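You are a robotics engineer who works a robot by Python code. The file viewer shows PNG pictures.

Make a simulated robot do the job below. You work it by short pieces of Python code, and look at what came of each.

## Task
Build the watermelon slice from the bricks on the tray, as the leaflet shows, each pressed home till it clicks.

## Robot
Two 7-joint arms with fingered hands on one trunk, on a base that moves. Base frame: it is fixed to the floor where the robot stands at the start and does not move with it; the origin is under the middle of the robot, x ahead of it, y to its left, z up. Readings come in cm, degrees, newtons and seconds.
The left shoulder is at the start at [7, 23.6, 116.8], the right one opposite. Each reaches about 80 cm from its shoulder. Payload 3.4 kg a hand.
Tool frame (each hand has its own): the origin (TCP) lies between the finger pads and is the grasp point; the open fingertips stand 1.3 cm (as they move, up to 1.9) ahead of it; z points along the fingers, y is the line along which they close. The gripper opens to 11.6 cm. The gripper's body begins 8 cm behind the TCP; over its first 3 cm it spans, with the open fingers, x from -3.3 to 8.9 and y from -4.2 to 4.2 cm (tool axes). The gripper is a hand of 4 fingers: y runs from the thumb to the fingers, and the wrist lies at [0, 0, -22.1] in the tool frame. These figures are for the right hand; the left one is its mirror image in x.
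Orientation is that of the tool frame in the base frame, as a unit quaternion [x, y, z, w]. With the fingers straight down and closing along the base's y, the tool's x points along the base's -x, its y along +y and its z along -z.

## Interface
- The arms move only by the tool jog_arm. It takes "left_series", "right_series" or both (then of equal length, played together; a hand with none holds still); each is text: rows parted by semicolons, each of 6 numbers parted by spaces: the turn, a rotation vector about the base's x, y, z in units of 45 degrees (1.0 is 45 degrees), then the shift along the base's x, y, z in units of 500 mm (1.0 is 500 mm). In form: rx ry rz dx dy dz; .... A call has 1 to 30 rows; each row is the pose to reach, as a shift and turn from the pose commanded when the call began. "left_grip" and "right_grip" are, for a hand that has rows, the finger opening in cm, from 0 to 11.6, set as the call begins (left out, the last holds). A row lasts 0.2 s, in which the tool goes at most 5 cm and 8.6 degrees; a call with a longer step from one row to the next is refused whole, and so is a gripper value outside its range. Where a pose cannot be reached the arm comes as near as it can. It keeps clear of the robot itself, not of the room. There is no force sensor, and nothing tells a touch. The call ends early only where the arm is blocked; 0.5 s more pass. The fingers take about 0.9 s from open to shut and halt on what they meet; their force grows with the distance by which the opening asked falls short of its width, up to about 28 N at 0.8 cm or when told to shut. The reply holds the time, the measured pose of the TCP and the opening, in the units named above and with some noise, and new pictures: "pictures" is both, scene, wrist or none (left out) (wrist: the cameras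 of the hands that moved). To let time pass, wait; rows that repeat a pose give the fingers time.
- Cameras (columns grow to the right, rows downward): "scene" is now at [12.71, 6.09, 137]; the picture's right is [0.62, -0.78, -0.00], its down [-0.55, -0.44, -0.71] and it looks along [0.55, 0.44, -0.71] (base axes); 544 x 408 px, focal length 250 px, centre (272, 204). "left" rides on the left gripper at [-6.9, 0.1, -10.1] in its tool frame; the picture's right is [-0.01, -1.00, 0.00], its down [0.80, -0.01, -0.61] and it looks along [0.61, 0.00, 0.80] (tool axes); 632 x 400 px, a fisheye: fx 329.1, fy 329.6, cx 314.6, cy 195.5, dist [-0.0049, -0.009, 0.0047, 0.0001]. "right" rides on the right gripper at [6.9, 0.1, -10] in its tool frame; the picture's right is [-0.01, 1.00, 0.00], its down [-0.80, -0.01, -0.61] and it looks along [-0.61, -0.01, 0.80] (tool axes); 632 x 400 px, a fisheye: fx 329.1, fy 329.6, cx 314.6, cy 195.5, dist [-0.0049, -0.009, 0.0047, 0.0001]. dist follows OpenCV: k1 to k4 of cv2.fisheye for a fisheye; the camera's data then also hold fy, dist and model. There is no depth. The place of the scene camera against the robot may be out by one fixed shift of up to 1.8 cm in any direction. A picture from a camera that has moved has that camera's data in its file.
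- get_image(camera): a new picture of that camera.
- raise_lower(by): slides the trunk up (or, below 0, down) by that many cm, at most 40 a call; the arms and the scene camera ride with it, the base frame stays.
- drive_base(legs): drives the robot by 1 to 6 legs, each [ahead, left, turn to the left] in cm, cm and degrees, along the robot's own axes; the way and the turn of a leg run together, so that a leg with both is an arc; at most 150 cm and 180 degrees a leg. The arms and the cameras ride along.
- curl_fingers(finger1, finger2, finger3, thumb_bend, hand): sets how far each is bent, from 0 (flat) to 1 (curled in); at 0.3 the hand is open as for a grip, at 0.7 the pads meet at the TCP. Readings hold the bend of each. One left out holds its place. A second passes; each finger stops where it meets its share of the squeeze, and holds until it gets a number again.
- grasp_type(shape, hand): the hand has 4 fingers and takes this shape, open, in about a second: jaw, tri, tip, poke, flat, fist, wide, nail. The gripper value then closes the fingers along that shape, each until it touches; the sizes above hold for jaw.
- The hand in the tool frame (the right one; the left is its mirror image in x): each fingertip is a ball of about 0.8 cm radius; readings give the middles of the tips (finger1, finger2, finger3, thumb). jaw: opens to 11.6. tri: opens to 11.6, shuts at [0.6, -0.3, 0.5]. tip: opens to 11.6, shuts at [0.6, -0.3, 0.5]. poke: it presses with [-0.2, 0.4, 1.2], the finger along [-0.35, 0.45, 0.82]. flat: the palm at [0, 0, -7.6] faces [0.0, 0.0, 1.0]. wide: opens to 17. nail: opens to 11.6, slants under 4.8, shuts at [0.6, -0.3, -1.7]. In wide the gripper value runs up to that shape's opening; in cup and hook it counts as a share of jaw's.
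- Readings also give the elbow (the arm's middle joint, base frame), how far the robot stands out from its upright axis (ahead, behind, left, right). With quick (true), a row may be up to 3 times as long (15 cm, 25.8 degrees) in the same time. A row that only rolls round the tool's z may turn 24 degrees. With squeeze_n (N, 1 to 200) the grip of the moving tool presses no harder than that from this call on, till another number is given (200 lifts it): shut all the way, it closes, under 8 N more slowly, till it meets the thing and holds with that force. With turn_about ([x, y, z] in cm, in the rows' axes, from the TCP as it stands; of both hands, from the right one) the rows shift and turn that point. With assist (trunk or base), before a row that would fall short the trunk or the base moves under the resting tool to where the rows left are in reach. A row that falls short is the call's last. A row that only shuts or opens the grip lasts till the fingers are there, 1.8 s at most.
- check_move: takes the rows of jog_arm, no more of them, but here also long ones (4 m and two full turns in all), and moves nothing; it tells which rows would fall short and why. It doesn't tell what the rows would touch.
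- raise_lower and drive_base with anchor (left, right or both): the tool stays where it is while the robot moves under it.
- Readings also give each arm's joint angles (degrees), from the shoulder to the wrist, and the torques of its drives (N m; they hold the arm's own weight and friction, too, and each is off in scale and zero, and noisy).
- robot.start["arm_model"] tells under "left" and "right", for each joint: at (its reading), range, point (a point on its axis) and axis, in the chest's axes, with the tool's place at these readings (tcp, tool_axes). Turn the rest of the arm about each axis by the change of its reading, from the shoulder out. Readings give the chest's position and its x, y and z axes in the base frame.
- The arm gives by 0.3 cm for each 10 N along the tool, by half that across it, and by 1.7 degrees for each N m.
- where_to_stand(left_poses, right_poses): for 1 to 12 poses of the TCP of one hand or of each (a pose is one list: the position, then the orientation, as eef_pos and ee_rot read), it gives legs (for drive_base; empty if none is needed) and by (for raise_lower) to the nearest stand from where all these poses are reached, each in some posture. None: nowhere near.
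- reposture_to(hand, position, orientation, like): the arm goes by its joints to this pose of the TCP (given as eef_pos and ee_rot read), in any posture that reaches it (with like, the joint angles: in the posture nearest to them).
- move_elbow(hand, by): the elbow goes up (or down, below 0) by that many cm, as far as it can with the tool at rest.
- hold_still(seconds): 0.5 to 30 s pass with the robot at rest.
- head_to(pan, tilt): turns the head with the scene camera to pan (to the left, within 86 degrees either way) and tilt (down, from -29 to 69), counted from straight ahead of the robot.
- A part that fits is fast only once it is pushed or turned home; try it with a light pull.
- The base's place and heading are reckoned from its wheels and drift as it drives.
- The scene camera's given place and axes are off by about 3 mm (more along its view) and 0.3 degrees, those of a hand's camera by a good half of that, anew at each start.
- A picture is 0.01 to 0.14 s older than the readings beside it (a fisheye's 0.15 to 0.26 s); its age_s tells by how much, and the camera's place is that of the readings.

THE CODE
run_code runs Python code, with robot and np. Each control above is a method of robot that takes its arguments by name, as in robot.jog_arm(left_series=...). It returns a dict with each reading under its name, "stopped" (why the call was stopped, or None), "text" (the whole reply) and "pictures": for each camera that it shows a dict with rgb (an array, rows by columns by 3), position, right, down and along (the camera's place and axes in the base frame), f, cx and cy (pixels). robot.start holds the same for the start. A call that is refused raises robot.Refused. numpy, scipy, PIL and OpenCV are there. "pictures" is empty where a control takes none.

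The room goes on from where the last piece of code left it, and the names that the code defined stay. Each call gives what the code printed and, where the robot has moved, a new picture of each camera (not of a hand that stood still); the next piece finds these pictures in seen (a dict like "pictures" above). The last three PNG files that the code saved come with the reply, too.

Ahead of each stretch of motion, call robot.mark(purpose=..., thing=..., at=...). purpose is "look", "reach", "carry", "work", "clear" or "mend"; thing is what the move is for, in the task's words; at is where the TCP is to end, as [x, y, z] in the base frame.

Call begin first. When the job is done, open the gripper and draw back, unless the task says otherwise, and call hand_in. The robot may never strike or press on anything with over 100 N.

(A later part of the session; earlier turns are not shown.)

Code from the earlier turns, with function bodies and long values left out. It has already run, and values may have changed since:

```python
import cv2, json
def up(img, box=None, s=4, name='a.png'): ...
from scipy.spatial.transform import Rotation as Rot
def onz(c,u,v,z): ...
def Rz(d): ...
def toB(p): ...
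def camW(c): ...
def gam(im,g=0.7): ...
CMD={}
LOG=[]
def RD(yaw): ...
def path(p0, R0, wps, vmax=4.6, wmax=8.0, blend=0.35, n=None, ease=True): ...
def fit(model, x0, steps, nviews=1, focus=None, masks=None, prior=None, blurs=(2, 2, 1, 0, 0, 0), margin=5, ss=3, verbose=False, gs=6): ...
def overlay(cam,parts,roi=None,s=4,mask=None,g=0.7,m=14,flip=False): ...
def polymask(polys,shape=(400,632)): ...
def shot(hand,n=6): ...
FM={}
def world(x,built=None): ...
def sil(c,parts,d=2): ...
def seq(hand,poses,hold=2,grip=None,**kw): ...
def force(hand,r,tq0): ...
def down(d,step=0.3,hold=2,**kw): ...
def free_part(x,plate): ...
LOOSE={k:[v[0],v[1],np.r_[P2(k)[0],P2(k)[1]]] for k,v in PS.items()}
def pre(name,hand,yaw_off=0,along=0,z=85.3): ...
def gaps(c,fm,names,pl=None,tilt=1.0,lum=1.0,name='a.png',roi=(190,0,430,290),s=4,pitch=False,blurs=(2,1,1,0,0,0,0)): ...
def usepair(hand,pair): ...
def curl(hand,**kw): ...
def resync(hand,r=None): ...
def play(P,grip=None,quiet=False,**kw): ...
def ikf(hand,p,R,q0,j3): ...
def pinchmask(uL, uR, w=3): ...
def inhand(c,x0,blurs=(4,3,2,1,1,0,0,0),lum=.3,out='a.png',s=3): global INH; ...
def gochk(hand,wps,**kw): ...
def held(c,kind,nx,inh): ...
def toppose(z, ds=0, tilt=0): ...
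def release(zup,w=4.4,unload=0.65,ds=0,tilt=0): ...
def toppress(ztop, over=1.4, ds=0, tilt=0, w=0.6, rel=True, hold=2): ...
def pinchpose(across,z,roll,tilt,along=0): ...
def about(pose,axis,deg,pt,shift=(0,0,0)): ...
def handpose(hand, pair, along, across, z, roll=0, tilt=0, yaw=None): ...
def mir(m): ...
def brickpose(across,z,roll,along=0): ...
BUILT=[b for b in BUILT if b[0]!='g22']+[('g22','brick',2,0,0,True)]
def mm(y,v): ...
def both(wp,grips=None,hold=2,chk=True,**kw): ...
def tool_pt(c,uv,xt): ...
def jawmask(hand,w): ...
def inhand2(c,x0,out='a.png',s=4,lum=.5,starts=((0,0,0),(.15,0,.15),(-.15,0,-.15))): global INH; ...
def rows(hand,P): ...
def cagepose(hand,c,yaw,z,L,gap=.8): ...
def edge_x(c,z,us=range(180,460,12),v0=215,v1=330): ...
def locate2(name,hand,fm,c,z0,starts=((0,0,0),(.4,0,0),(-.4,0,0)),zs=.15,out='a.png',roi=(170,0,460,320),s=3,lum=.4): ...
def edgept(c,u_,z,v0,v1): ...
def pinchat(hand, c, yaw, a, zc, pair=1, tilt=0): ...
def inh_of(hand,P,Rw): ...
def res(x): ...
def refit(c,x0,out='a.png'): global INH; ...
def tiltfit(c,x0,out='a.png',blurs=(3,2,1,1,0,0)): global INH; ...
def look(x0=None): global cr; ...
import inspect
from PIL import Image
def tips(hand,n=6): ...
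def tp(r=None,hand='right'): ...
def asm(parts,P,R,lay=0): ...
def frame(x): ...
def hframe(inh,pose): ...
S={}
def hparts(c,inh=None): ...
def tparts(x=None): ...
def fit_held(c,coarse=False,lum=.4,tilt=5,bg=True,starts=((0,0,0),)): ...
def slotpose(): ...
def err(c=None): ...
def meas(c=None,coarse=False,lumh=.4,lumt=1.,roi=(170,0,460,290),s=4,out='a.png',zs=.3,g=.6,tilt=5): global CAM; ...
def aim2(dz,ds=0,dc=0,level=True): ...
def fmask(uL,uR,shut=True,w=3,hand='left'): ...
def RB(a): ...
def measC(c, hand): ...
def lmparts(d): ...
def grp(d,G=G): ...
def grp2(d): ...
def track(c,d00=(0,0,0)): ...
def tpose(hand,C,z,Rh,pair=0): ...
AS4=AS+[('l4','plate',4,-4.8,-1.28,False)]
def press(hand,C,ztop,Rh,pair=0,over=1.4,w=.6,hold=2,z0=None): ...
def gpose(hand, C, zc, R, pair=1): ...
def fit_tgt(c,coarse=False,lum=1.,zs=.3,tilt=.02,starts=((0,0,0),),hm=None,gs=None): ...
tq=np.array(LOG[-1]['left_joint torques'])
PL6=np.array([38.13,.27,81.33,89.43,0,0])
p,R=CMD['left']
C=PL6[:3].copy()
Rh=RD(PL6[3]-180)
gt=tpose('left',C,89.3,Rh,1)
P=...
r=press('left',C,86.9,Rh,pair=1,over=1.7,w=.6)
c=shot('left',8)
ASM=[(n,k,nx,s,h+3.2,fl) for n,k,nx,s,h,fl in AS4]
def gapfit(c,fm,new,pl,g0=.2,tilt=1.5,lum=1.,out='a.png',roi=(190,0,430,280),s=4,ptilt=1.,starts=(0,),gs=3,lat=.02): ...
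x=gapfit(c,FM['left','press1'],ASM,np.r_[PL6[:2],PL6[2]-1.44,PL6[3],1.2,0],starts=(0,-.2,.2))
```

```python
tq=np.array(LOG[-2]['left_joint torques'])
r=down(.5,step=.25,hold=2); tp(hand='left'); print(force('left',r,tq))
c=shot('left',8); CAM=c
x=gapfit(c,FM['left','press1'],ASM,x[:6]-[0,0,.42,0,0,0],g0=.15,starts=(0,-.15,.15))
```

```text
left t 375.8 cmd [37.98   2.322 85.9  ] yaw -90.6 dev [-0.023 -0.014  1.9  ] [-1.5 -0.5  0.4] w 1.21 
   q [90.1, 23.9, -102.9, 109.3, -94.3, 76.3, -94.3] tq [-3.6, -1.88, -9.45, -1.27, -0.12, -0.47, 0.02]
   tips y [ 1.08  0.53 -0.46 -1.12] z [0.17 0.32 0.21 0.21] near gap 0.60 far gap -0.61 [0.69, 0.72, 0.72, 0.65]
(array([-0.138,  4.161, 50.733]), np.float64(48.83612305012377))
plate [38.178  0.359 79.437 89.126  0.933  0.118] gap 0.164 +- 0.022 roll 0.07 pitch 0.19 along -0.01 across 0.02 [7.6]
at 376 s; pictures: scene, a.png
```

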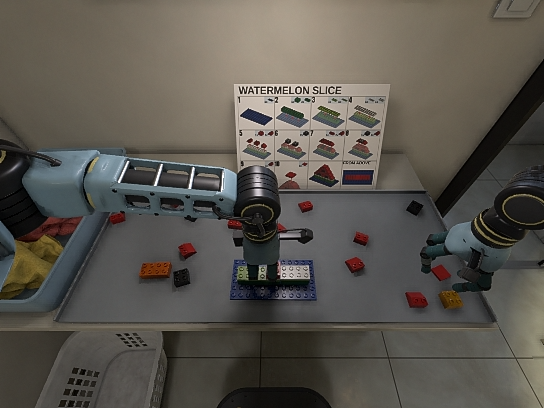

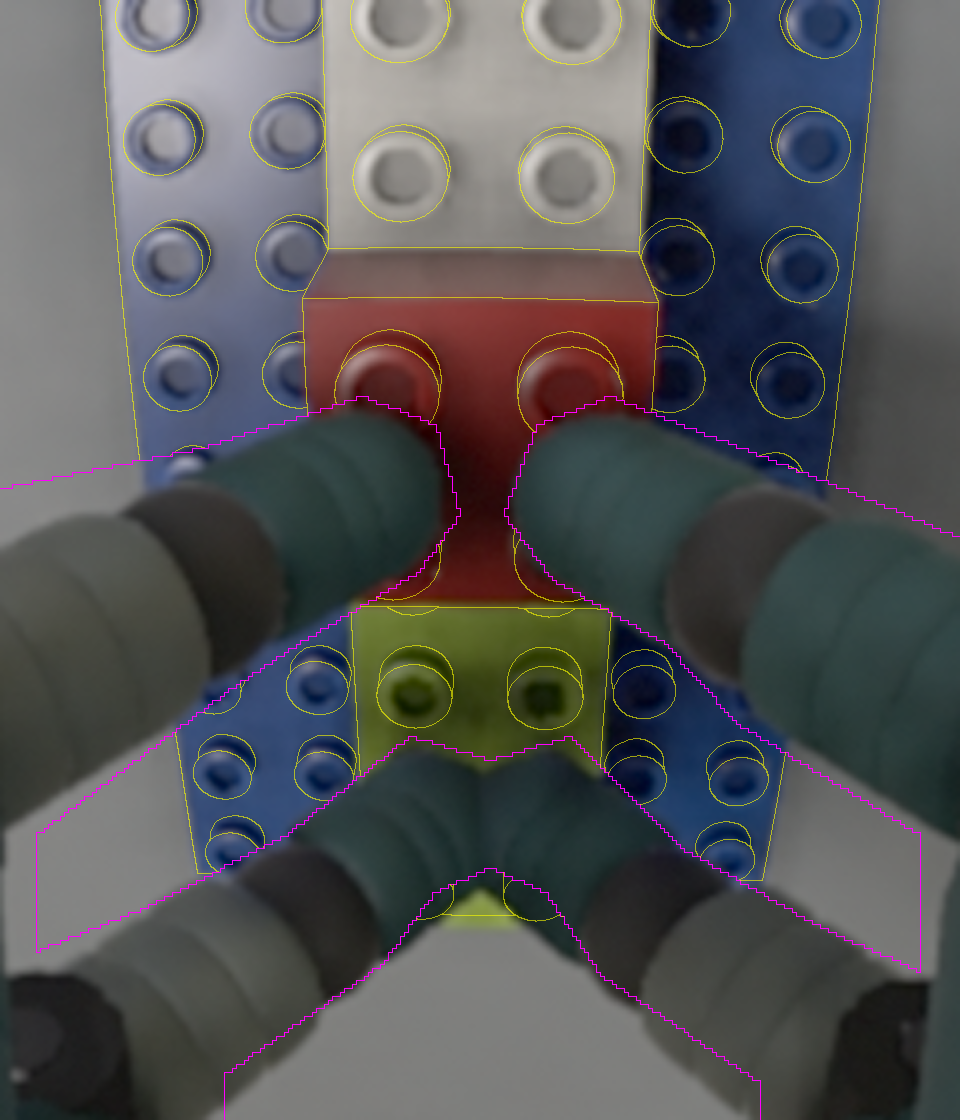

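```python
def gapfit2(c,fm,groups,pl,tilt=1.5,lum=1.,out='a.png',roi=(190,0,430,280),s=4,gs=3,g0=.1,base=None,blurs=(2,1.5,1,1,0,0,0),rollp=.5):
    base=BUILT if base is None else base; new=[b for g in groups for b in g]; k=len(groups)
    def parts(x):
        P=world(x[:6],base+new); Rw=P[0]['R']; i=len(base)+1
        for j,g in enumerate(groups):
            Q=Rw@Rot.from_rotvec(np.radians([x[8+3*j],x[7+3*j],0])).as_matrix()@Rw.T; o=P[i]['p'].copy()
            for q in P[i:i+len(g)]: q['p']=o+Q@(q['p']-o)+Rw[:,2]*x[6+3*j]; q['R']=Q@q['R']
            i+=len(g)
        return P
    f=fit(lambda x,v:(c,parts(x)),np.r_[pl[:6],[g0,0,0]*k],[.03,.03,.05,.3,.4,.4]+[.05,.4,.5]*k,masks=[fm],blurs=blurs,prior=[1,1,1,3,tilt,tilt]+[1,3,rollp]*k,lum=lum,gs=gs); x=f['x']
    print('plate',x[:6],f['rms'])
    for j,g in enumerate(groups): print('  ',g[0][0],'gap %.3f +- %.3f pitch %.2f +- %.2f roll %.2f'%(x[6+3*j],f['sd'][6+3*j],x[7+3*j],f['sd'][7+3*j],x[8+3*j]))
    if out: Image.fromarray(overlay(c,parts(x),roi=roi,s=s,mask=fm,g=.6)).save(out)
    return x
N={b[0]:b for b in ASM}
x2=gapfit2(c,FM['left','press1'],[[N['l6']],[N['w6'],N['l4'],N['r22']]],x,g0=.2)
```

```text
plate [38.172  0.362 79.424 89.099  0.982 -0.113] [7.7]
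   l6 gap 0.192 +- 0.023 pitch -3.36 +- 0.45 roll 0.19
   w6 gap 0.182 +- 0.024 pitch 0.04 +- 0.21 roll 0.26
at 376 s; pictures: a.png
```

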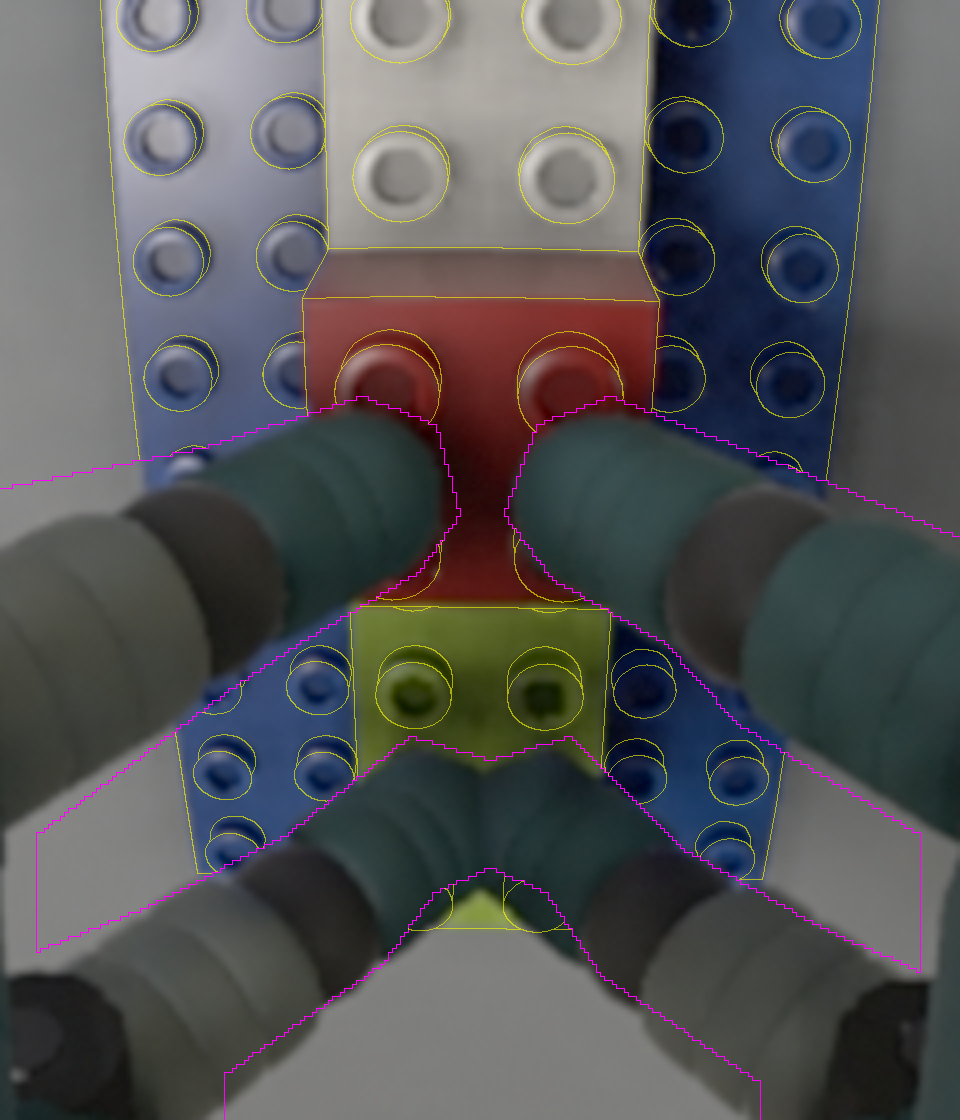

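```python
PL6=np.r_[x2[:2],81.33,89.3,0,0]; u=Rz(PL6[3])[:,0]; C=PL6[:3].copy(); Rh=RD(PL6[3]-180)
p,R=CMD['left']; g=tpose('left',C+u*5.1,86.6,Rh)
robot.mark(purpose='work',thing='lime 2x6 plate',at=toB(g[0]-[0,0,1.1]).tolist())
P=[(p+[0,0,z],R) for z in (.7,1.5,2.3)]+path(p+[0,0,2.3],R,[(p+[0,0,3.1]+u*.3,R),(g[0]+[0,0,2.2],Rh),g],vmax=1.3,blend=.15)
r=seq('left',P,hold=3,grip=.25)
c=shot('left',8); CAM=c; up(gam(c['rgb'],.6),(190,0,430,280),4,'b.png'); tp(hand='left')
```

```text
left t 378.3 cmd [38.066  5.614 86.6  ] yaw -90.7 dev [-0.066 -0.05   1.34 ] [-0.9 -0.3  0.3] w 0.99 
   q [90.7, 30.4, -103.4, 113.5, -94.7, 76.7, -96.8] tq [1.48, -0.22, -4.9, -1.22, -0.4, 0.08, 0.09]
   tips y [ 1.02  0.53 -0.46 -1.25] z [0.34 0.32 0.21 0.41] near gap 0.67 far gap -0.61 [0.69, 0.72, 0.72, 0.66]
at 378 s; pictures: scene, left, b.png
```

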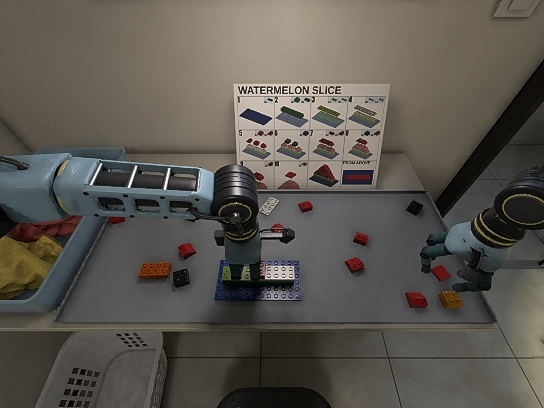

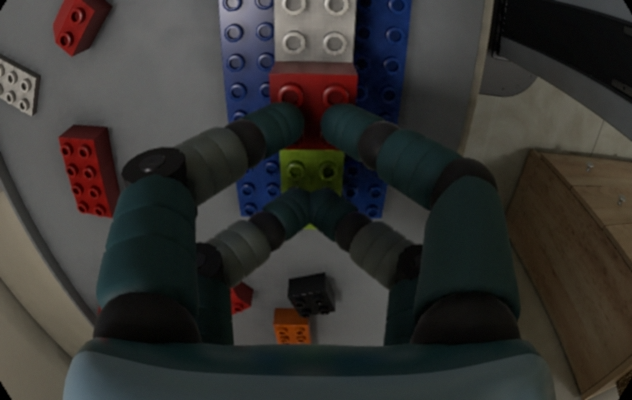

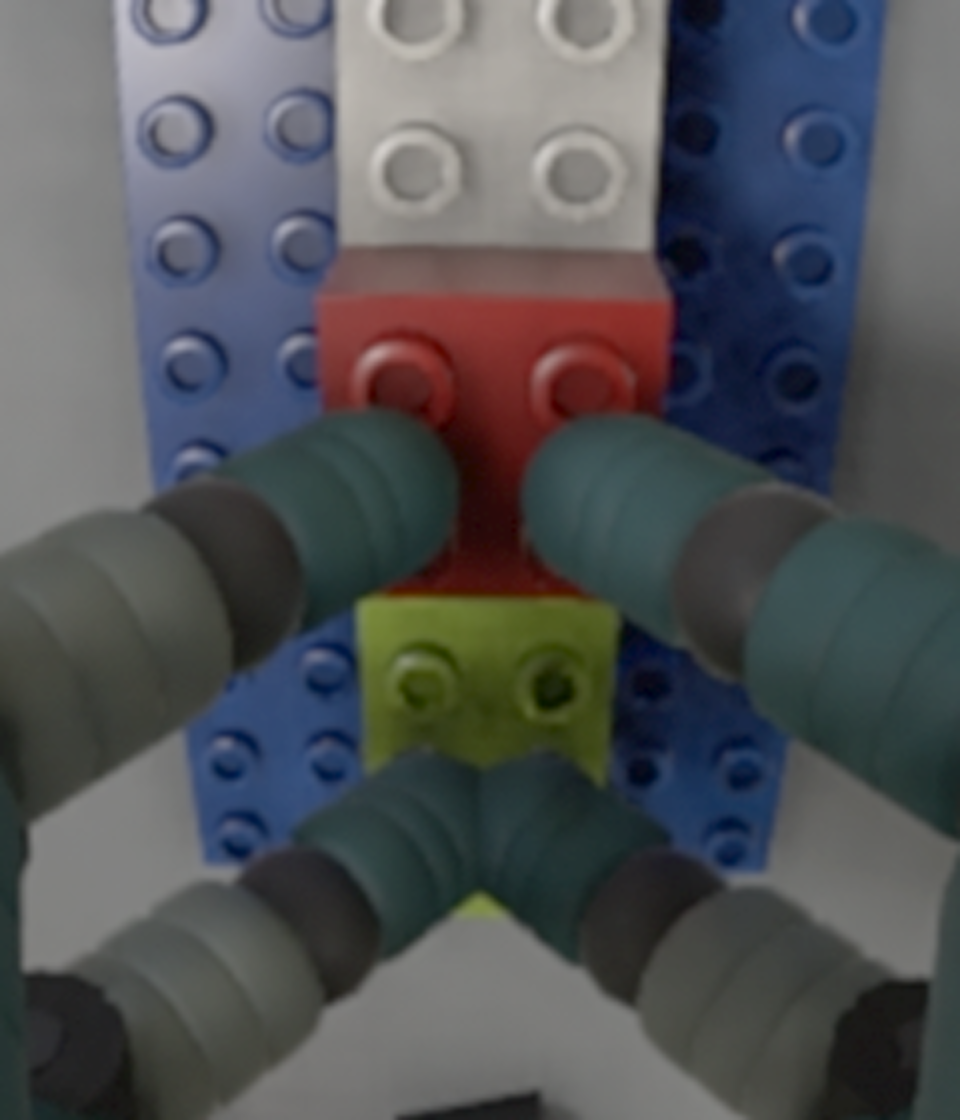

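```python
x2=gapfit2(c,FM['left','press1'],[[N['l6']],[N['w6'],N['l4'],N['r22']]],np.r_[38.2,3.65,80.0,89.2,.9,0],g0=.2,blurs=(4,3,2,1.5,1,1,0,0,0))
st=robot.start['pictures']['scene']; cst=camW(dict(st,f32=st['rgb'].astype(np.float32)))
im=st['rgb'].astype(int); m=(im[...,2]-im[...,0]>25)&(im[...,2]-im[...,1]>15)
n,lab,stt,cen=cv2.connectedComponentsWithStats(m.astype(np.uint8))
for i in range(1,n):
    if stt[i,4]>200: print(stt[i],cen[i])
Image.fromarray(st['rgb']).resize((1088,816),Image.LANCZOS).save('b.png')
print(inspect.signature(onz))
```

```text
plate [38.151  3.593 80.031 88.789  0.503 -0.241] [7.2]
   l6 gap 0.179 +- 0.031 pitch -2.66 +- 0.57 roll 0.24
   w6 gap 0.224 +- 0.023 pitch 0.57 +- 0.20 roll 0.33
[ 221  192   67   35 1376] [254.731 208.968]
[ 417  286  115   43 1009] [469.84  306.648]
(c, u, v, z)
at 378 s; pictures: a.png, b.png
```

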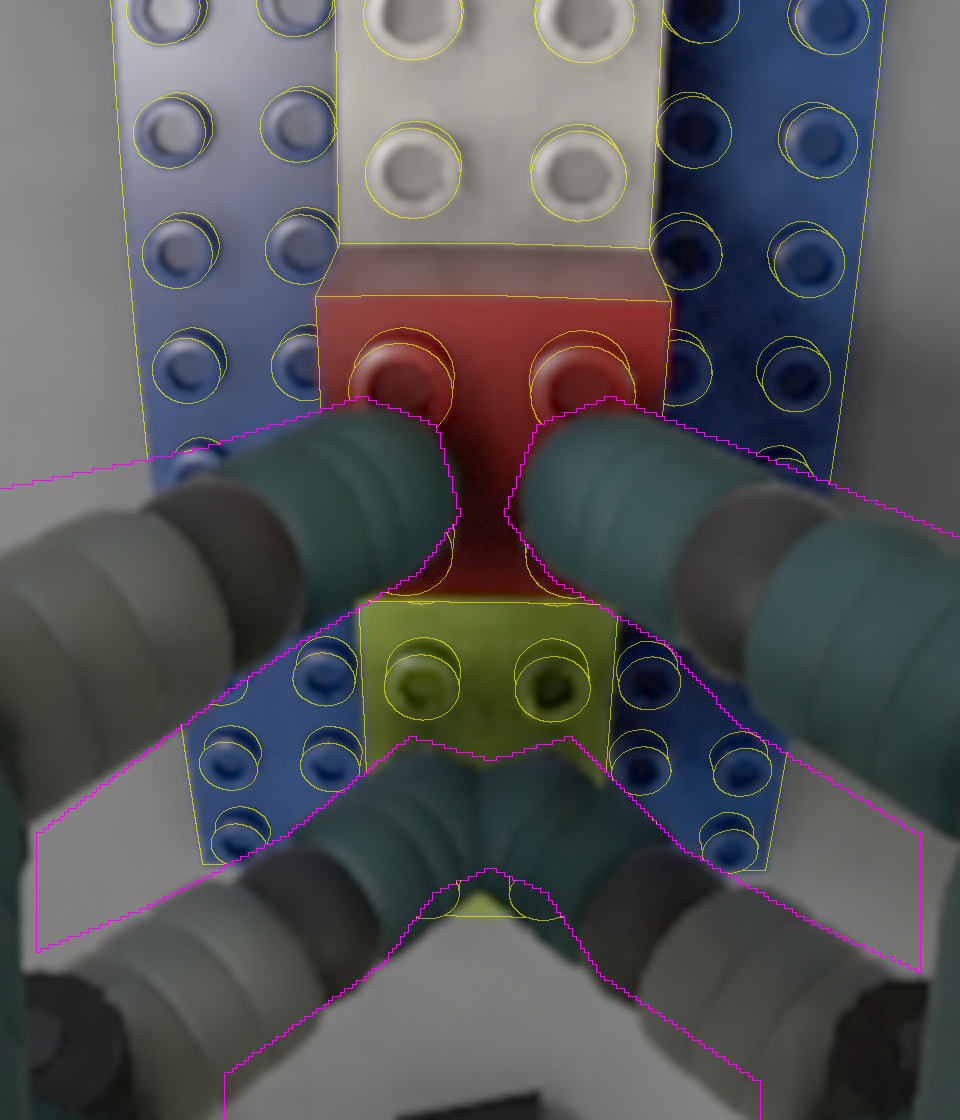

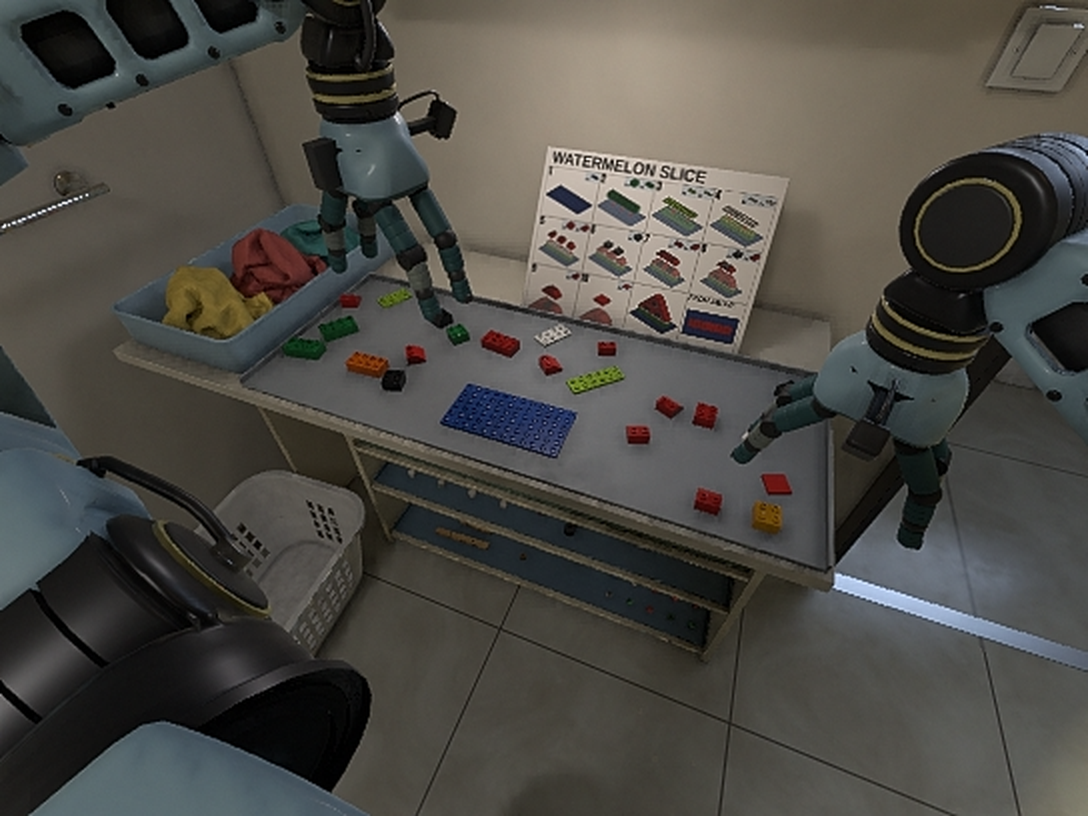

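```python
cs0=[onz(cst,u_/2,v_/2,81.2) for u_,v_ in ((442,421),(468,384),(577,410),(557,457))]
print(np.array(cs0).round(1),np.mean(cs0,0))
for n,(u_,v_) in dict(s7=(637,435),s4=(550,365),bk1=(394,380),org=(367,364),s8=(708,501),yel=(767,516),r24=(500,344)).items(): print(n,onz(cst,u_/2,v_/2,81.8)[:2]-LOOSE[n][2][:2])
```

```text
[[32.4  9.2 81.2]
 [41.4  9.4 81.2]
 [42.3 -9.3 81.2]
 [32.2 -9.7 81.2]] [37.075 -0.113 81.2  ]
s7 [-1.693 -0.174]
s4 [-1.555 -0.218]
bk1 [-1.069 -0.425]
org [-1.032 -0.319]
s8 [-1.375 -0.058]
yel [-0.606 -0.115]
r24 [-1.363 -0.31 ]
at 378 s; pictures: none, as the robot has not moved
```

```python
p,R=CMD['left']
robot.mark(purpose='mend',thing='base plate with the model',at=toB(p+[0.05,-3.4,1.25]).tolist())
q=p+[0,0,1.25]
P=[(p+[0,0,.6],R),(p+[0,0,1.1],R)]+[(q+np.array([.05,-3.4,0])*t,R) for t in (.1,.35,.65,.9,1)]
r=seq('left',P,hold=1); 
p,R=CMD['left']
P=[(p+[0,0,z],R) for z in (.1,.3,.7,1.2,1.6)]
r=seq('left',P,hold=2,grip=2.6); tp(hand='left')
c=shot('left',8); CAM=c
x2=gapfit2(c,jawmask('left',2.6),[[N['l6']],[N['w6'],N['l4'],N['r22']]],np.r_[38.2,.2,81.33,88.8,0,0],g0=.25,blurs=(4,3,2,1.5,1,1,0,0,0))
```

```text
left t 380.2 cmd [38.116  2.214 87.85 ] yaw -90.7 dev [-0.072  0.245  0.15 ] [0.1 0.2 0.4] w 0.88 
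   q [90.3, 23.1, -102.3, 108.7, -93.7, 78.5, -94.3] tq [10.87, -1.91, 5.81, -0.25, 0.01, -0.85, 0.13]
left t 381.6 cmd [38.116  2.214 89.45 ] yaw -90.7 dev [-0.076  0.058  0.04 ] [0.2 0.1 0.4] w 2.65 
   q [91.5, 23.2, -100.9, 109.4, -92.0, 80.0, -94.1] tq [12.7, -0.53, 6.12, -0.74, 0.1, -0.1, 0.12]
   tips y [ 2.11  2.08 -2.05 -2.08] z [0.49 0.33 0.57 0.45] near gap 2.59 far gap 2.53 [0.61, 0.61, 0.61, 0.61]
plate [38.215  0.239 80.975 88.349  1.69   1.281] [7.0]
   l6 gap 0.541 +- 0.018 pitch 0.02 +- 0.26 roll -0.53
   w6 gap 0.809 +- 0.025 pitch 2.99 +- 0.23 roll -1.47
at 382 s; pictures: scene, left, a.png
```

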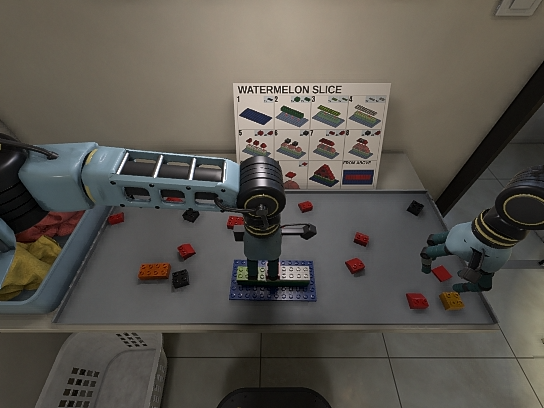

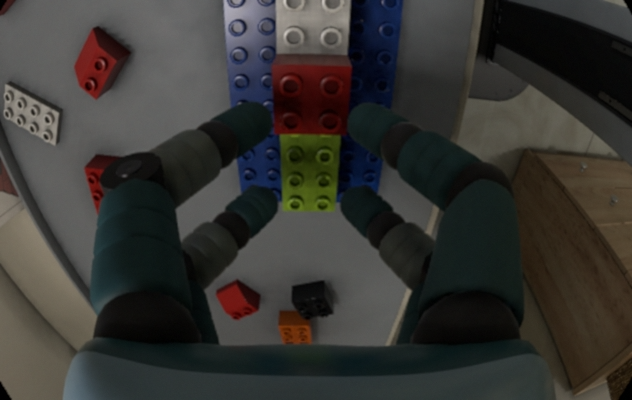

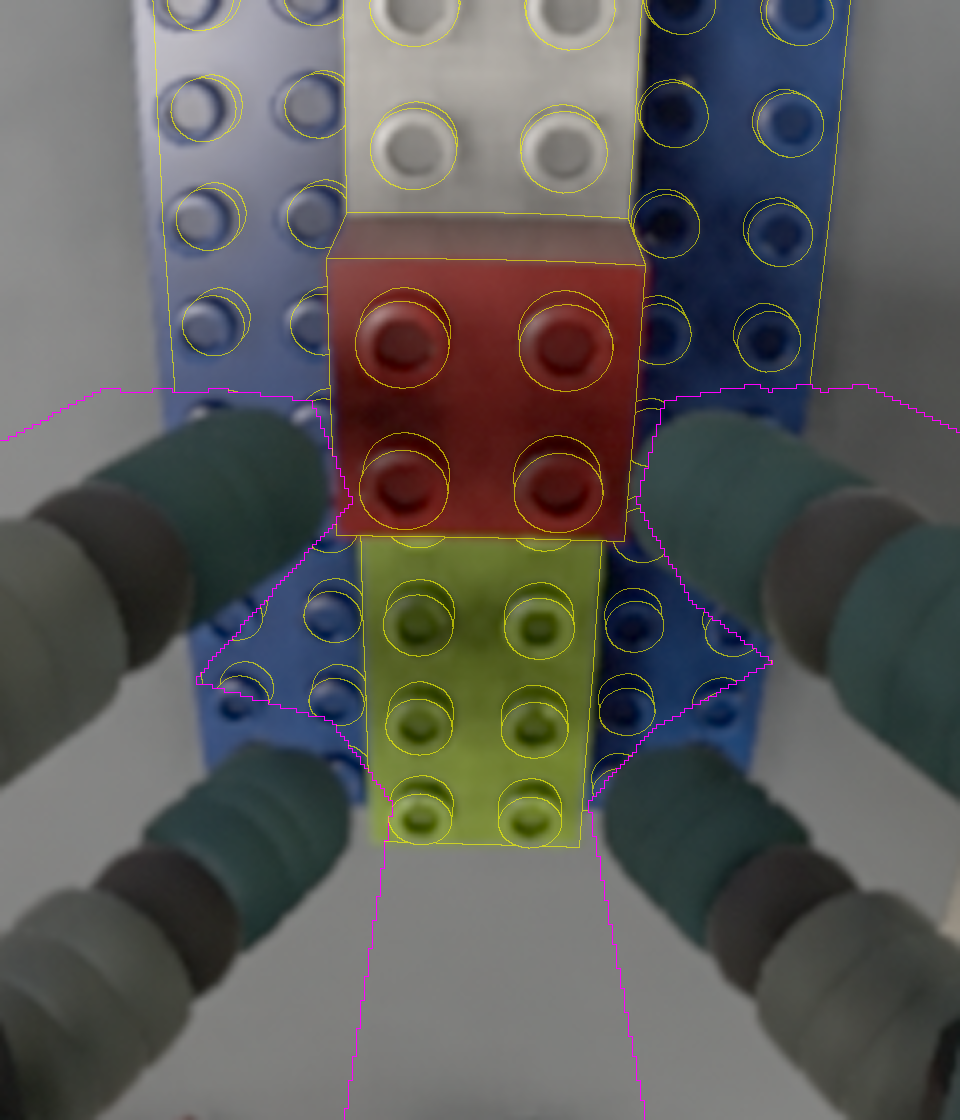

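```python
def platefit(c,fm,parts,pl,zs=.15,tilt=.3,starts=((0,0,0),(.15,0,0),(-.15,0,0),(0,.2,0),(0,-.2,0)),lum=1.,gs=3):
    hm=fm|sil(c,world(pl,parts)[1:],5); best=None
    for d in starts:
        f=fit(lambda x,v:(c,world(x,[])),np.r_[pl[:6]]+np.r_[d,0,0,0],[.03,.03,.05,.3,.4,.4],masks=[hm],blurs=(1.5,1,1,0,0,0),prior=[1,1,zs,3,tilt,tilt],lum=lum,gs=gs)
        if best is None or f['rms'][0]<best['rms'][0]: best=f
    print('plate alone',best['x'],best['rms'],best['sd']); return best['x']
fm=jawmask('left',2.6)
pl=platefit(c,fm,BUILT+ASM,np.r_[38.2,.3,81.33,88.8,0,0])
x2=gapfit2(c,fm,[[N['l6']],[N['w6'],N['l4'],N['r22']]],pl,g0=.3,tilt=.2,blurs=(1,1,0,0,0))
```

```text
plate alone [38.33   0.141 81.437 88.744 -0.436 -0.043] [6.7] [0.006 0.009 0.022 0.072 0.139 0.184]
plate [38.32   0.125 81.465 88.467 -0.532 -0.589] [7.1]
   l6 gap 0.202 +- 0.014 pitch -2.06 +- 0.24 roll 0.47
   w6 gap 0.200 +- 0.022 pitch 0.40 +- 0.17 roll 0.30
at 382 s; pictures: a.png
```

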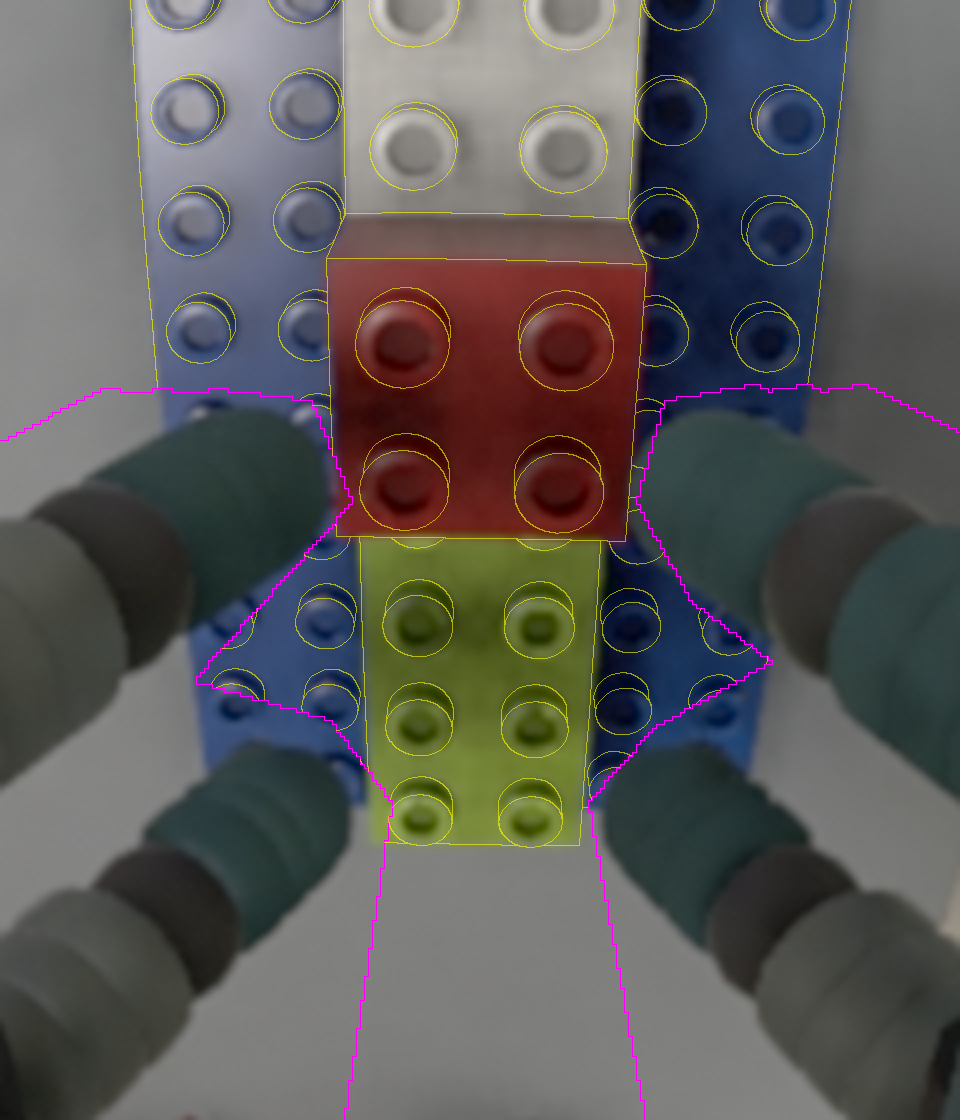

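```python
PL6=np.r_[38.27,.2,81.36,88.65,0,0]; u=Rz(PL6[3])[:,0]; C=PL6[:3].copy(); Rh=RD(PL6[3]-180)
p,R=CMD['left']; g=tpose('left',C+u*5.1,86.6,Rh)
robot.mark(purpose='work',thing='lime 2x6 plate',at=toB(g[0]-[0,0,1.1]).tolist())
tq=np.array(LOG[-1]['left_joint torques'])
P=path(p,R,[(g[0]+[0,0,2.6],Rh),g],vmax=1.2,blend=.15)+[tpose('left',C+u*5.1,z,Rh) for z in (86.2,85.8,85.4,85.0,84.6,84.25,83.95)]
r=seq('left',P,hold=2,grip=.7); tp(hand='left'); print(force('left',r,tq))
c=shot('left',8); CAM=c; up(gam(c['rgb'],.6),(190,0,430,280),4,'b.png')
```

```text
left t 385.2 cmd [38.224  5.453 83.95 ] yaw -91.3 dev [-0.128 -0.022  1.61 ] [ 1.5 -0.3  0.1] w 0.72 
   q [89.3, 27.3, -105.9, 110.7, -96.9, 76.5, -96.9] tq [-0.88, -1.77, -6.2, -1.55, -0.17, -1.92, 0.14]
   tips y [ 1.17  1.14 -0.94 -1.2 ] z [0.53 0.5  0.31 0.59] near gap 0.77 far gap 0.48 [0.67, 0.67, 0.7, 0.67]
(array([-1.53 ,  5.374, 45.287]), np.float64(41.7840454003183))
at 385 s; pictures: scene, left, b.png
```

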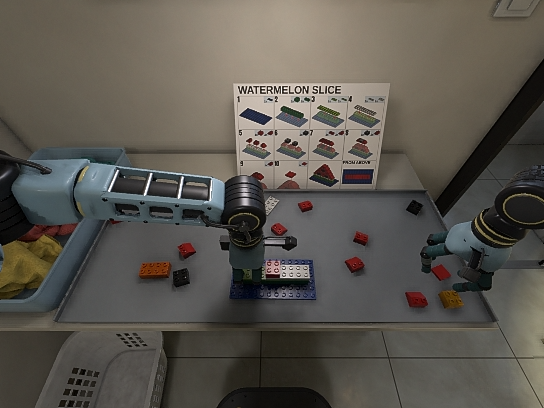

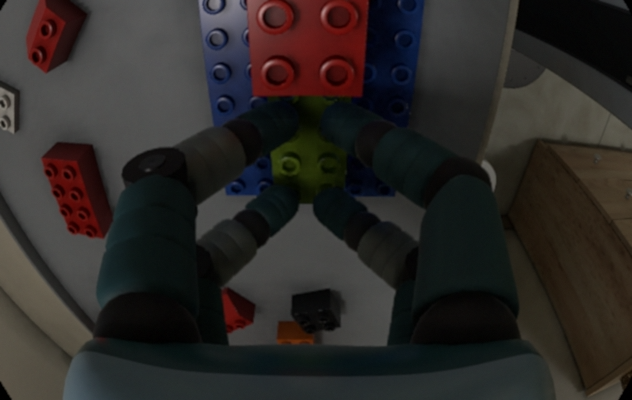

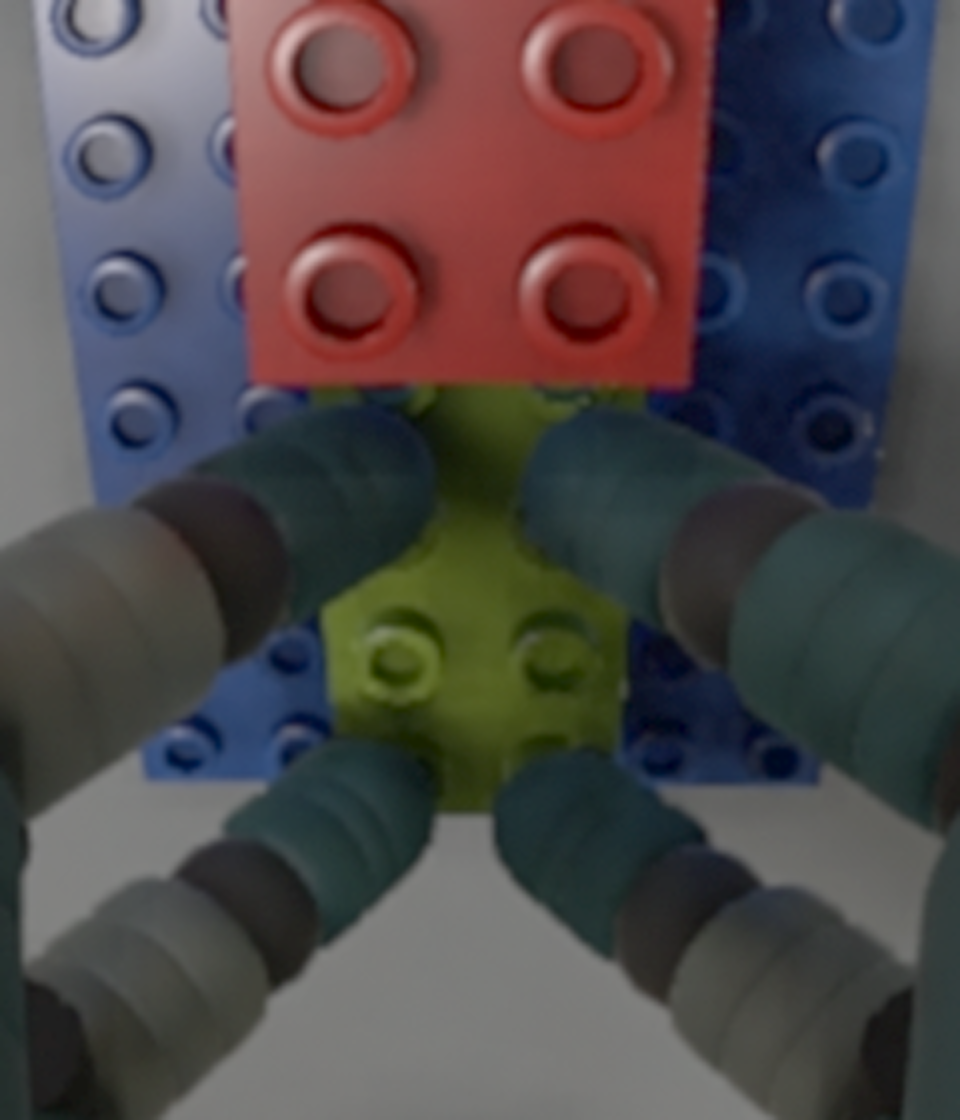

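```python
FM['left','press4']=polymask([[(302,128),(297,106),(280,99),(240,112),(190,122),(120,150),(95,185),(85,300),(60,400),(240,400),(240,268),(275,236),(296,218),(302,198),(294,184),(276,182),(246,202),(228,222),(198,238),(198,208),(246,172),(264,158),(294,140)],[(318,128),(324,106),(342,99),(400,122),(490,160),(520,185),(522,300),(550,400),(375,400),(375,270),(340,240),(318,222),(311,203),(318,186),(340,184),(368,208),(395,232),(420,243),(420,208),(374,180),(356,160),(328,144)],[(0,340),(632,340),(632,400),(0,400)]])
fm=FM['left','press4']
pl=platefit(c,fm,BUILT+ASM,np.r_[38.35,.2,79.75,88.6,-1.5,.3],zs=.3,tilt=.5)
x2=gapfit2(c,fm,[[N['l6']],[N['r22'],N['w6'],N['l4']]],pl,g0=.1,tilt=.2,blurs=(2,1,1,0,0,0))
```

```text
plate alone [38.353  0.033 79.859 88.907 -1.714  0.728] [5.6] [0.004 0.005 0.011 0.047 0.085 0.127]
plate [38.338  0.036 79.84  88.742 -1.592  0.367] [6.6]
   l6 gap 0.021 +- 0.015 pitch 0.23 +- 0.35 roll 0.64
   r22 gap 0.196 +- 0.013 pitch 1.17 +- 0.13 roll -0.45
at 385 s; pictures: a.png
```

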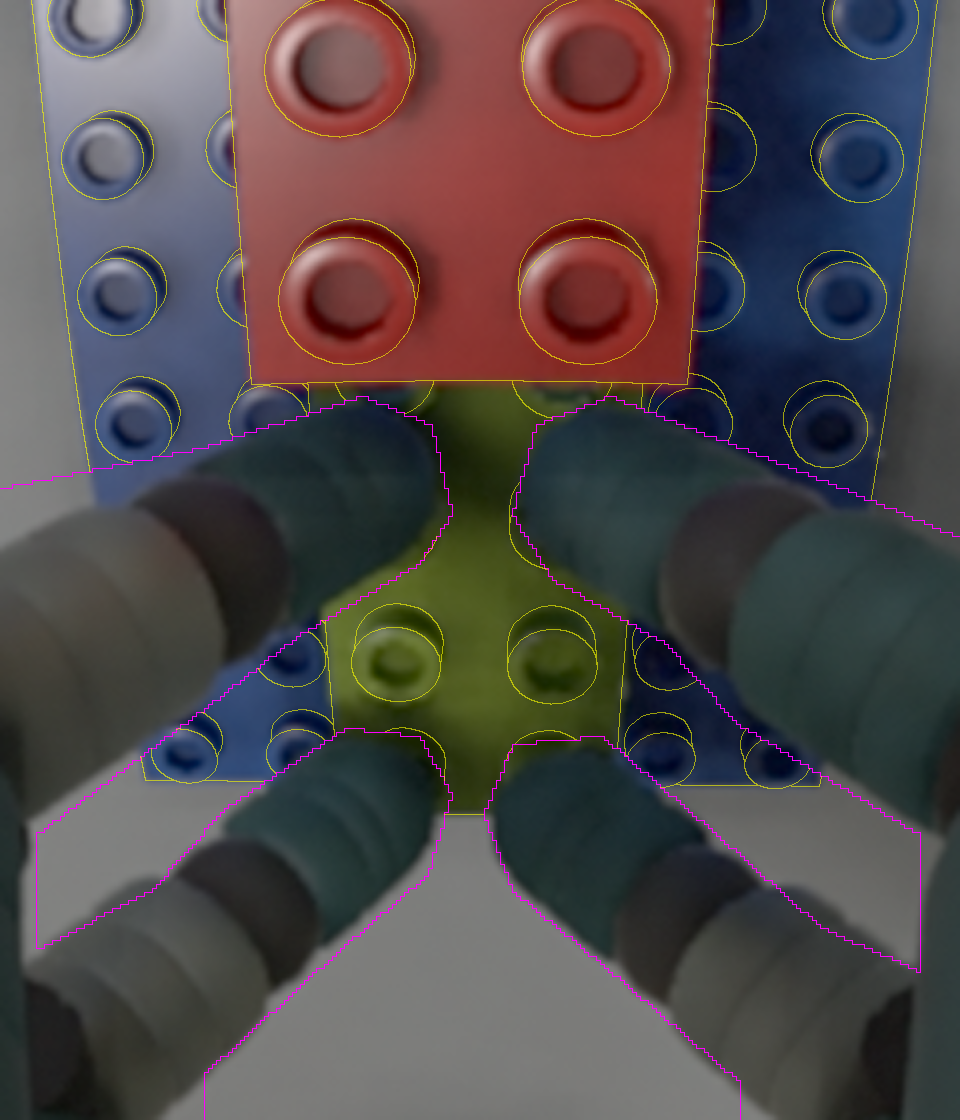

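```python
PL6=np.r_[38.27,.15,81.36,88.7,0,0]; u=Rz(PL6[3])[:,0]; C=PL6[:3].copy(); Rh=RD(PL6[3]-180)
p,R=CMD['left']; g=tpose('left',C-u*5.0,87.2,Rh)
robot.mark(purpose='work',thing='white 2x6 and lime 2x4 plates',at=toB(g[0]-[0,0,1]).tolist())
P=[(p+[0,0,z],R) for z in (.8,1.7,2.8)]+path(p+[0,0,2.8],R,[(np.r_[p[:2],89.6],R),(np.r_[g[0][:2],89.6],Rh),g],vmax=2,blend=.15)
r=seq('left',P,hold=0,grip=1.1,quiet=True); tq=np.array(LOG[-1]['left_joint torques']); tp(hand='left')
r=seq('left',[tpose('left',C-u*5.0,z,Rh) for z in (87.1,86.8,86.4,86.0,85.6,85.2,84.9,84.65)],hold=2,grip=.7); tp(hand='left'); print(force('left',r,tq))
c=shot('left',8); CAM=c; fm=FM['left','press4']
pl=platefit(c,fm,BUILT+ASM,np.r_[38.35,.1,79.8,88.7,0,.3],zs=.3,tilt=1)
x2=gapfit2(c,fm,[[N['w6'],N['l4']],[N['r22']]],pl,g0=.1,tilt=.2,blurs=(2,1,1,0,0,0),base=BUILT+[N['l6']],roi=(190,0,430,330),s=3)
```

```text
tips y [ 1.4   1.27 -1.42 -1.43] z [0.5  0.42 0.46 0.49] near gap 1.23 far gap 1.09 [0.66, 0.66, 0.66, 0.66]
left t 390.8 cmd [37.99  -4.695 84.65 ] yaw -91.3 dev [ 0.023 -0.044  1.73 ] [ 0.2 -0.4  0.2] w 0.58 
   q [87.8, 7.9, -102.9, 95.7, -93.9, 77.1, -92.7] tq [-2.76, -2.31, -9.11, 0.09, 0.89, -0.74, 0.14]
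   tips y [ 1.57  0.74 -0.84 -0.91] z [0.55 0.35 0.35 0.44] near gap 0.88 far gap -0.02 [0.64, 0.7, 0.7, 0.68]
(array([ 2.714,  3.618, 47.172]), np.float64(46.82921896410868))
plate alone [38.246  0.224 79.652 88.814 -0.294  0.353] [6.1] [0.005 0.006 0.01  0.039 0.06  0.111]
plate [38.249  0.221 79.656 88.759 -0.261  0.352] [6.0]
   w6 gap 0.031 +- 0.032 pitch -0.52 +- 0.34 roll -0.36
   r22 gap 0.086 +- 0.009 pitch -1.51 +- 0.14 roll -0.20
at 391 s; pictures: scene, left, a.png
```

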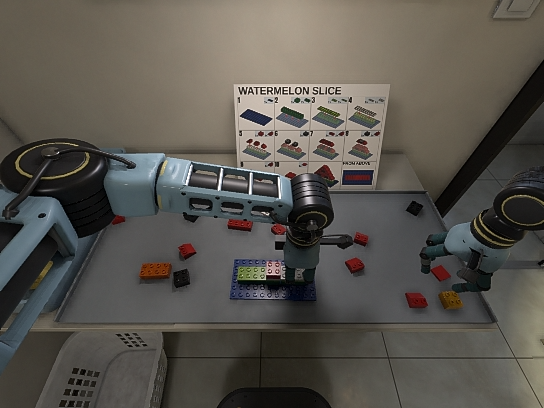

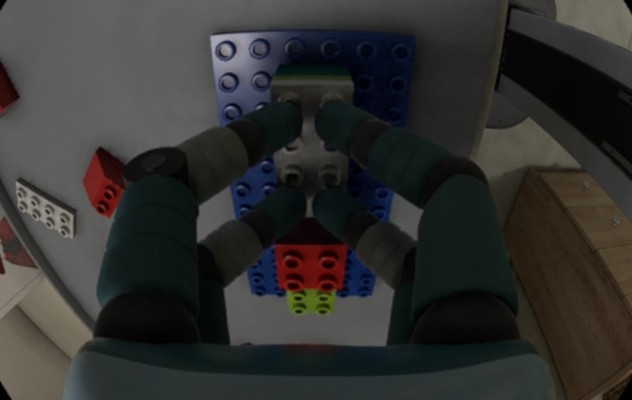

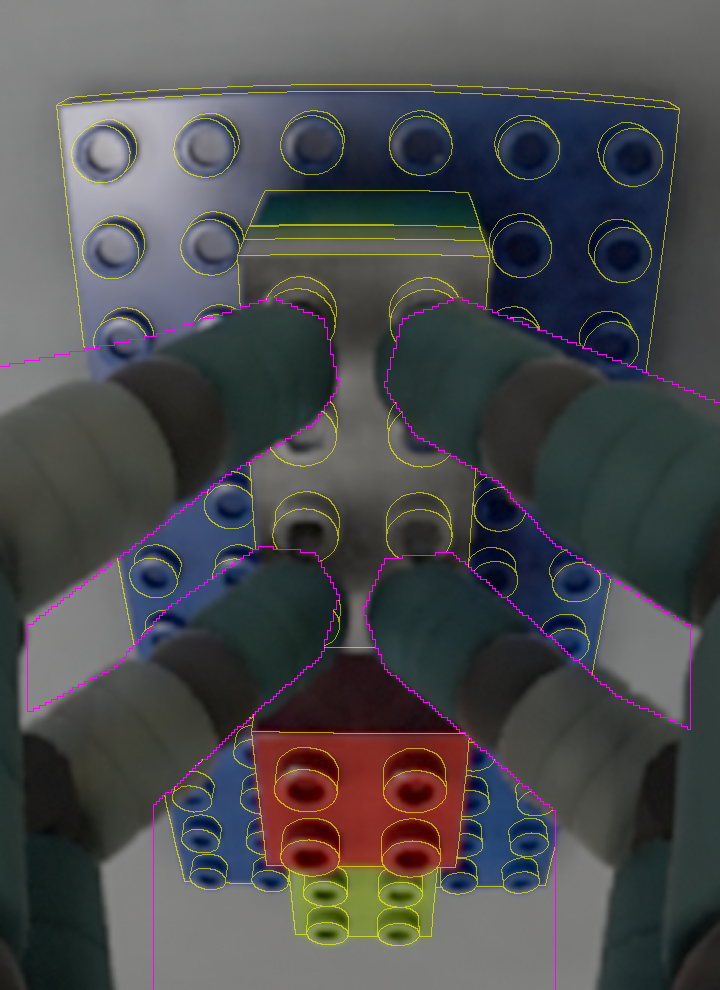

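```python
PL6=np.r_[38.25,.2,81.38,88.75,0,0]; u=Rz(PL6[3])[:,0]; C=PL6[:3].copy(); Rh=RD(PL6[3]-180)
p,R=CMD['left']; g=tpose('left',C+u*.1,89.1,Rh,1)
robot.mark(purpose='work',thing='red 2x2 brick',at=toB(g[0]-[0,0,1]).tolist())
P=[(p+[0,0,z],R) for z in (.8,1.7,2.8)]+path(p+[0,0,2.8],R,[(np.r_[p[:2],89.5],R),g],vmax=2,blend=.15)
r=seq('left',P,hold=0,grip=1.1,quiet=True); tq=np.array(LOG[-1]['left_joint torques']); tp(hand='left')
r=seq('left',[tpose('left',C+u*.1,z,Rh,1) for z in (89,88.6,88.2,87.8,87.4,87.0,86.65)],hold=2,grip=.7); tp(hand='left'); print(force('left',r,tq))
c=shot('left',8); CAM=c; fm=FM['left','press1']
pl=platefit(c,fm,BUILT+ASM,np.r_[38.25,.25,80.1,88.7,.6,0],zs=.3,tilt=1)
x2=gapfit2(c,fm,[[N['l6']],[N['w6'],N['l4']],[N['r22']]],pl,g0=.05,tilt=.2,blurs=(2,1,1,0,0,0))
```

```text
tips y [ 1.39  1.4  -1.41 -1.4 ] z [0.48 0.52 0.51 0.51] near gap 1.19 far gap 1.21 [0.66, 0.66, 0.66, 0.66]
left t 395.5 cmd [38.127  2.353 86.65 ] yaw -91.3 dev [-0.393  0.011  1.23 ] [-0.7  0.  -0.4] w 1.14 
   q [89.8, 23.4, -102.8, 108.9, -94.0, 77.2, -95.7] tq [5.15, 0.38, -2.51, -4.3, -2.34, -0.5, 0.27]
   tips y [ 0.45  0.49 -0.59 -0.58] z [ 0.15  0.16  0.2  -0.05] near gap -0.57 far gap -0.52 [0.72, 0.72, 0.72, 0.67]
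(array([-9.553,  3.856, 33.278]), np.float64(25.656233122495344))
plate alone [38.409  0.249 79.888 86.939  2.399 -2.801] [9.5] [0.009 0.013 0.025 0.107 0.226 0.292]
plate [38.627  0.37  79.711 88.184  2.91  -2.6  ] [10.0]
   l6 gap 0.440 +- 0.058 pitch 2.65 +- 0.86 roll 0.08
   w6 gap -1.660 +- 0.041 pitch 0.10 +- 0.43 roll 0.66
   r22 gap -0.477 +- 0.057 pitch -2.75 +- 0.33 roll -0.54
at 396 s; pictures: scene, left, a.png
```

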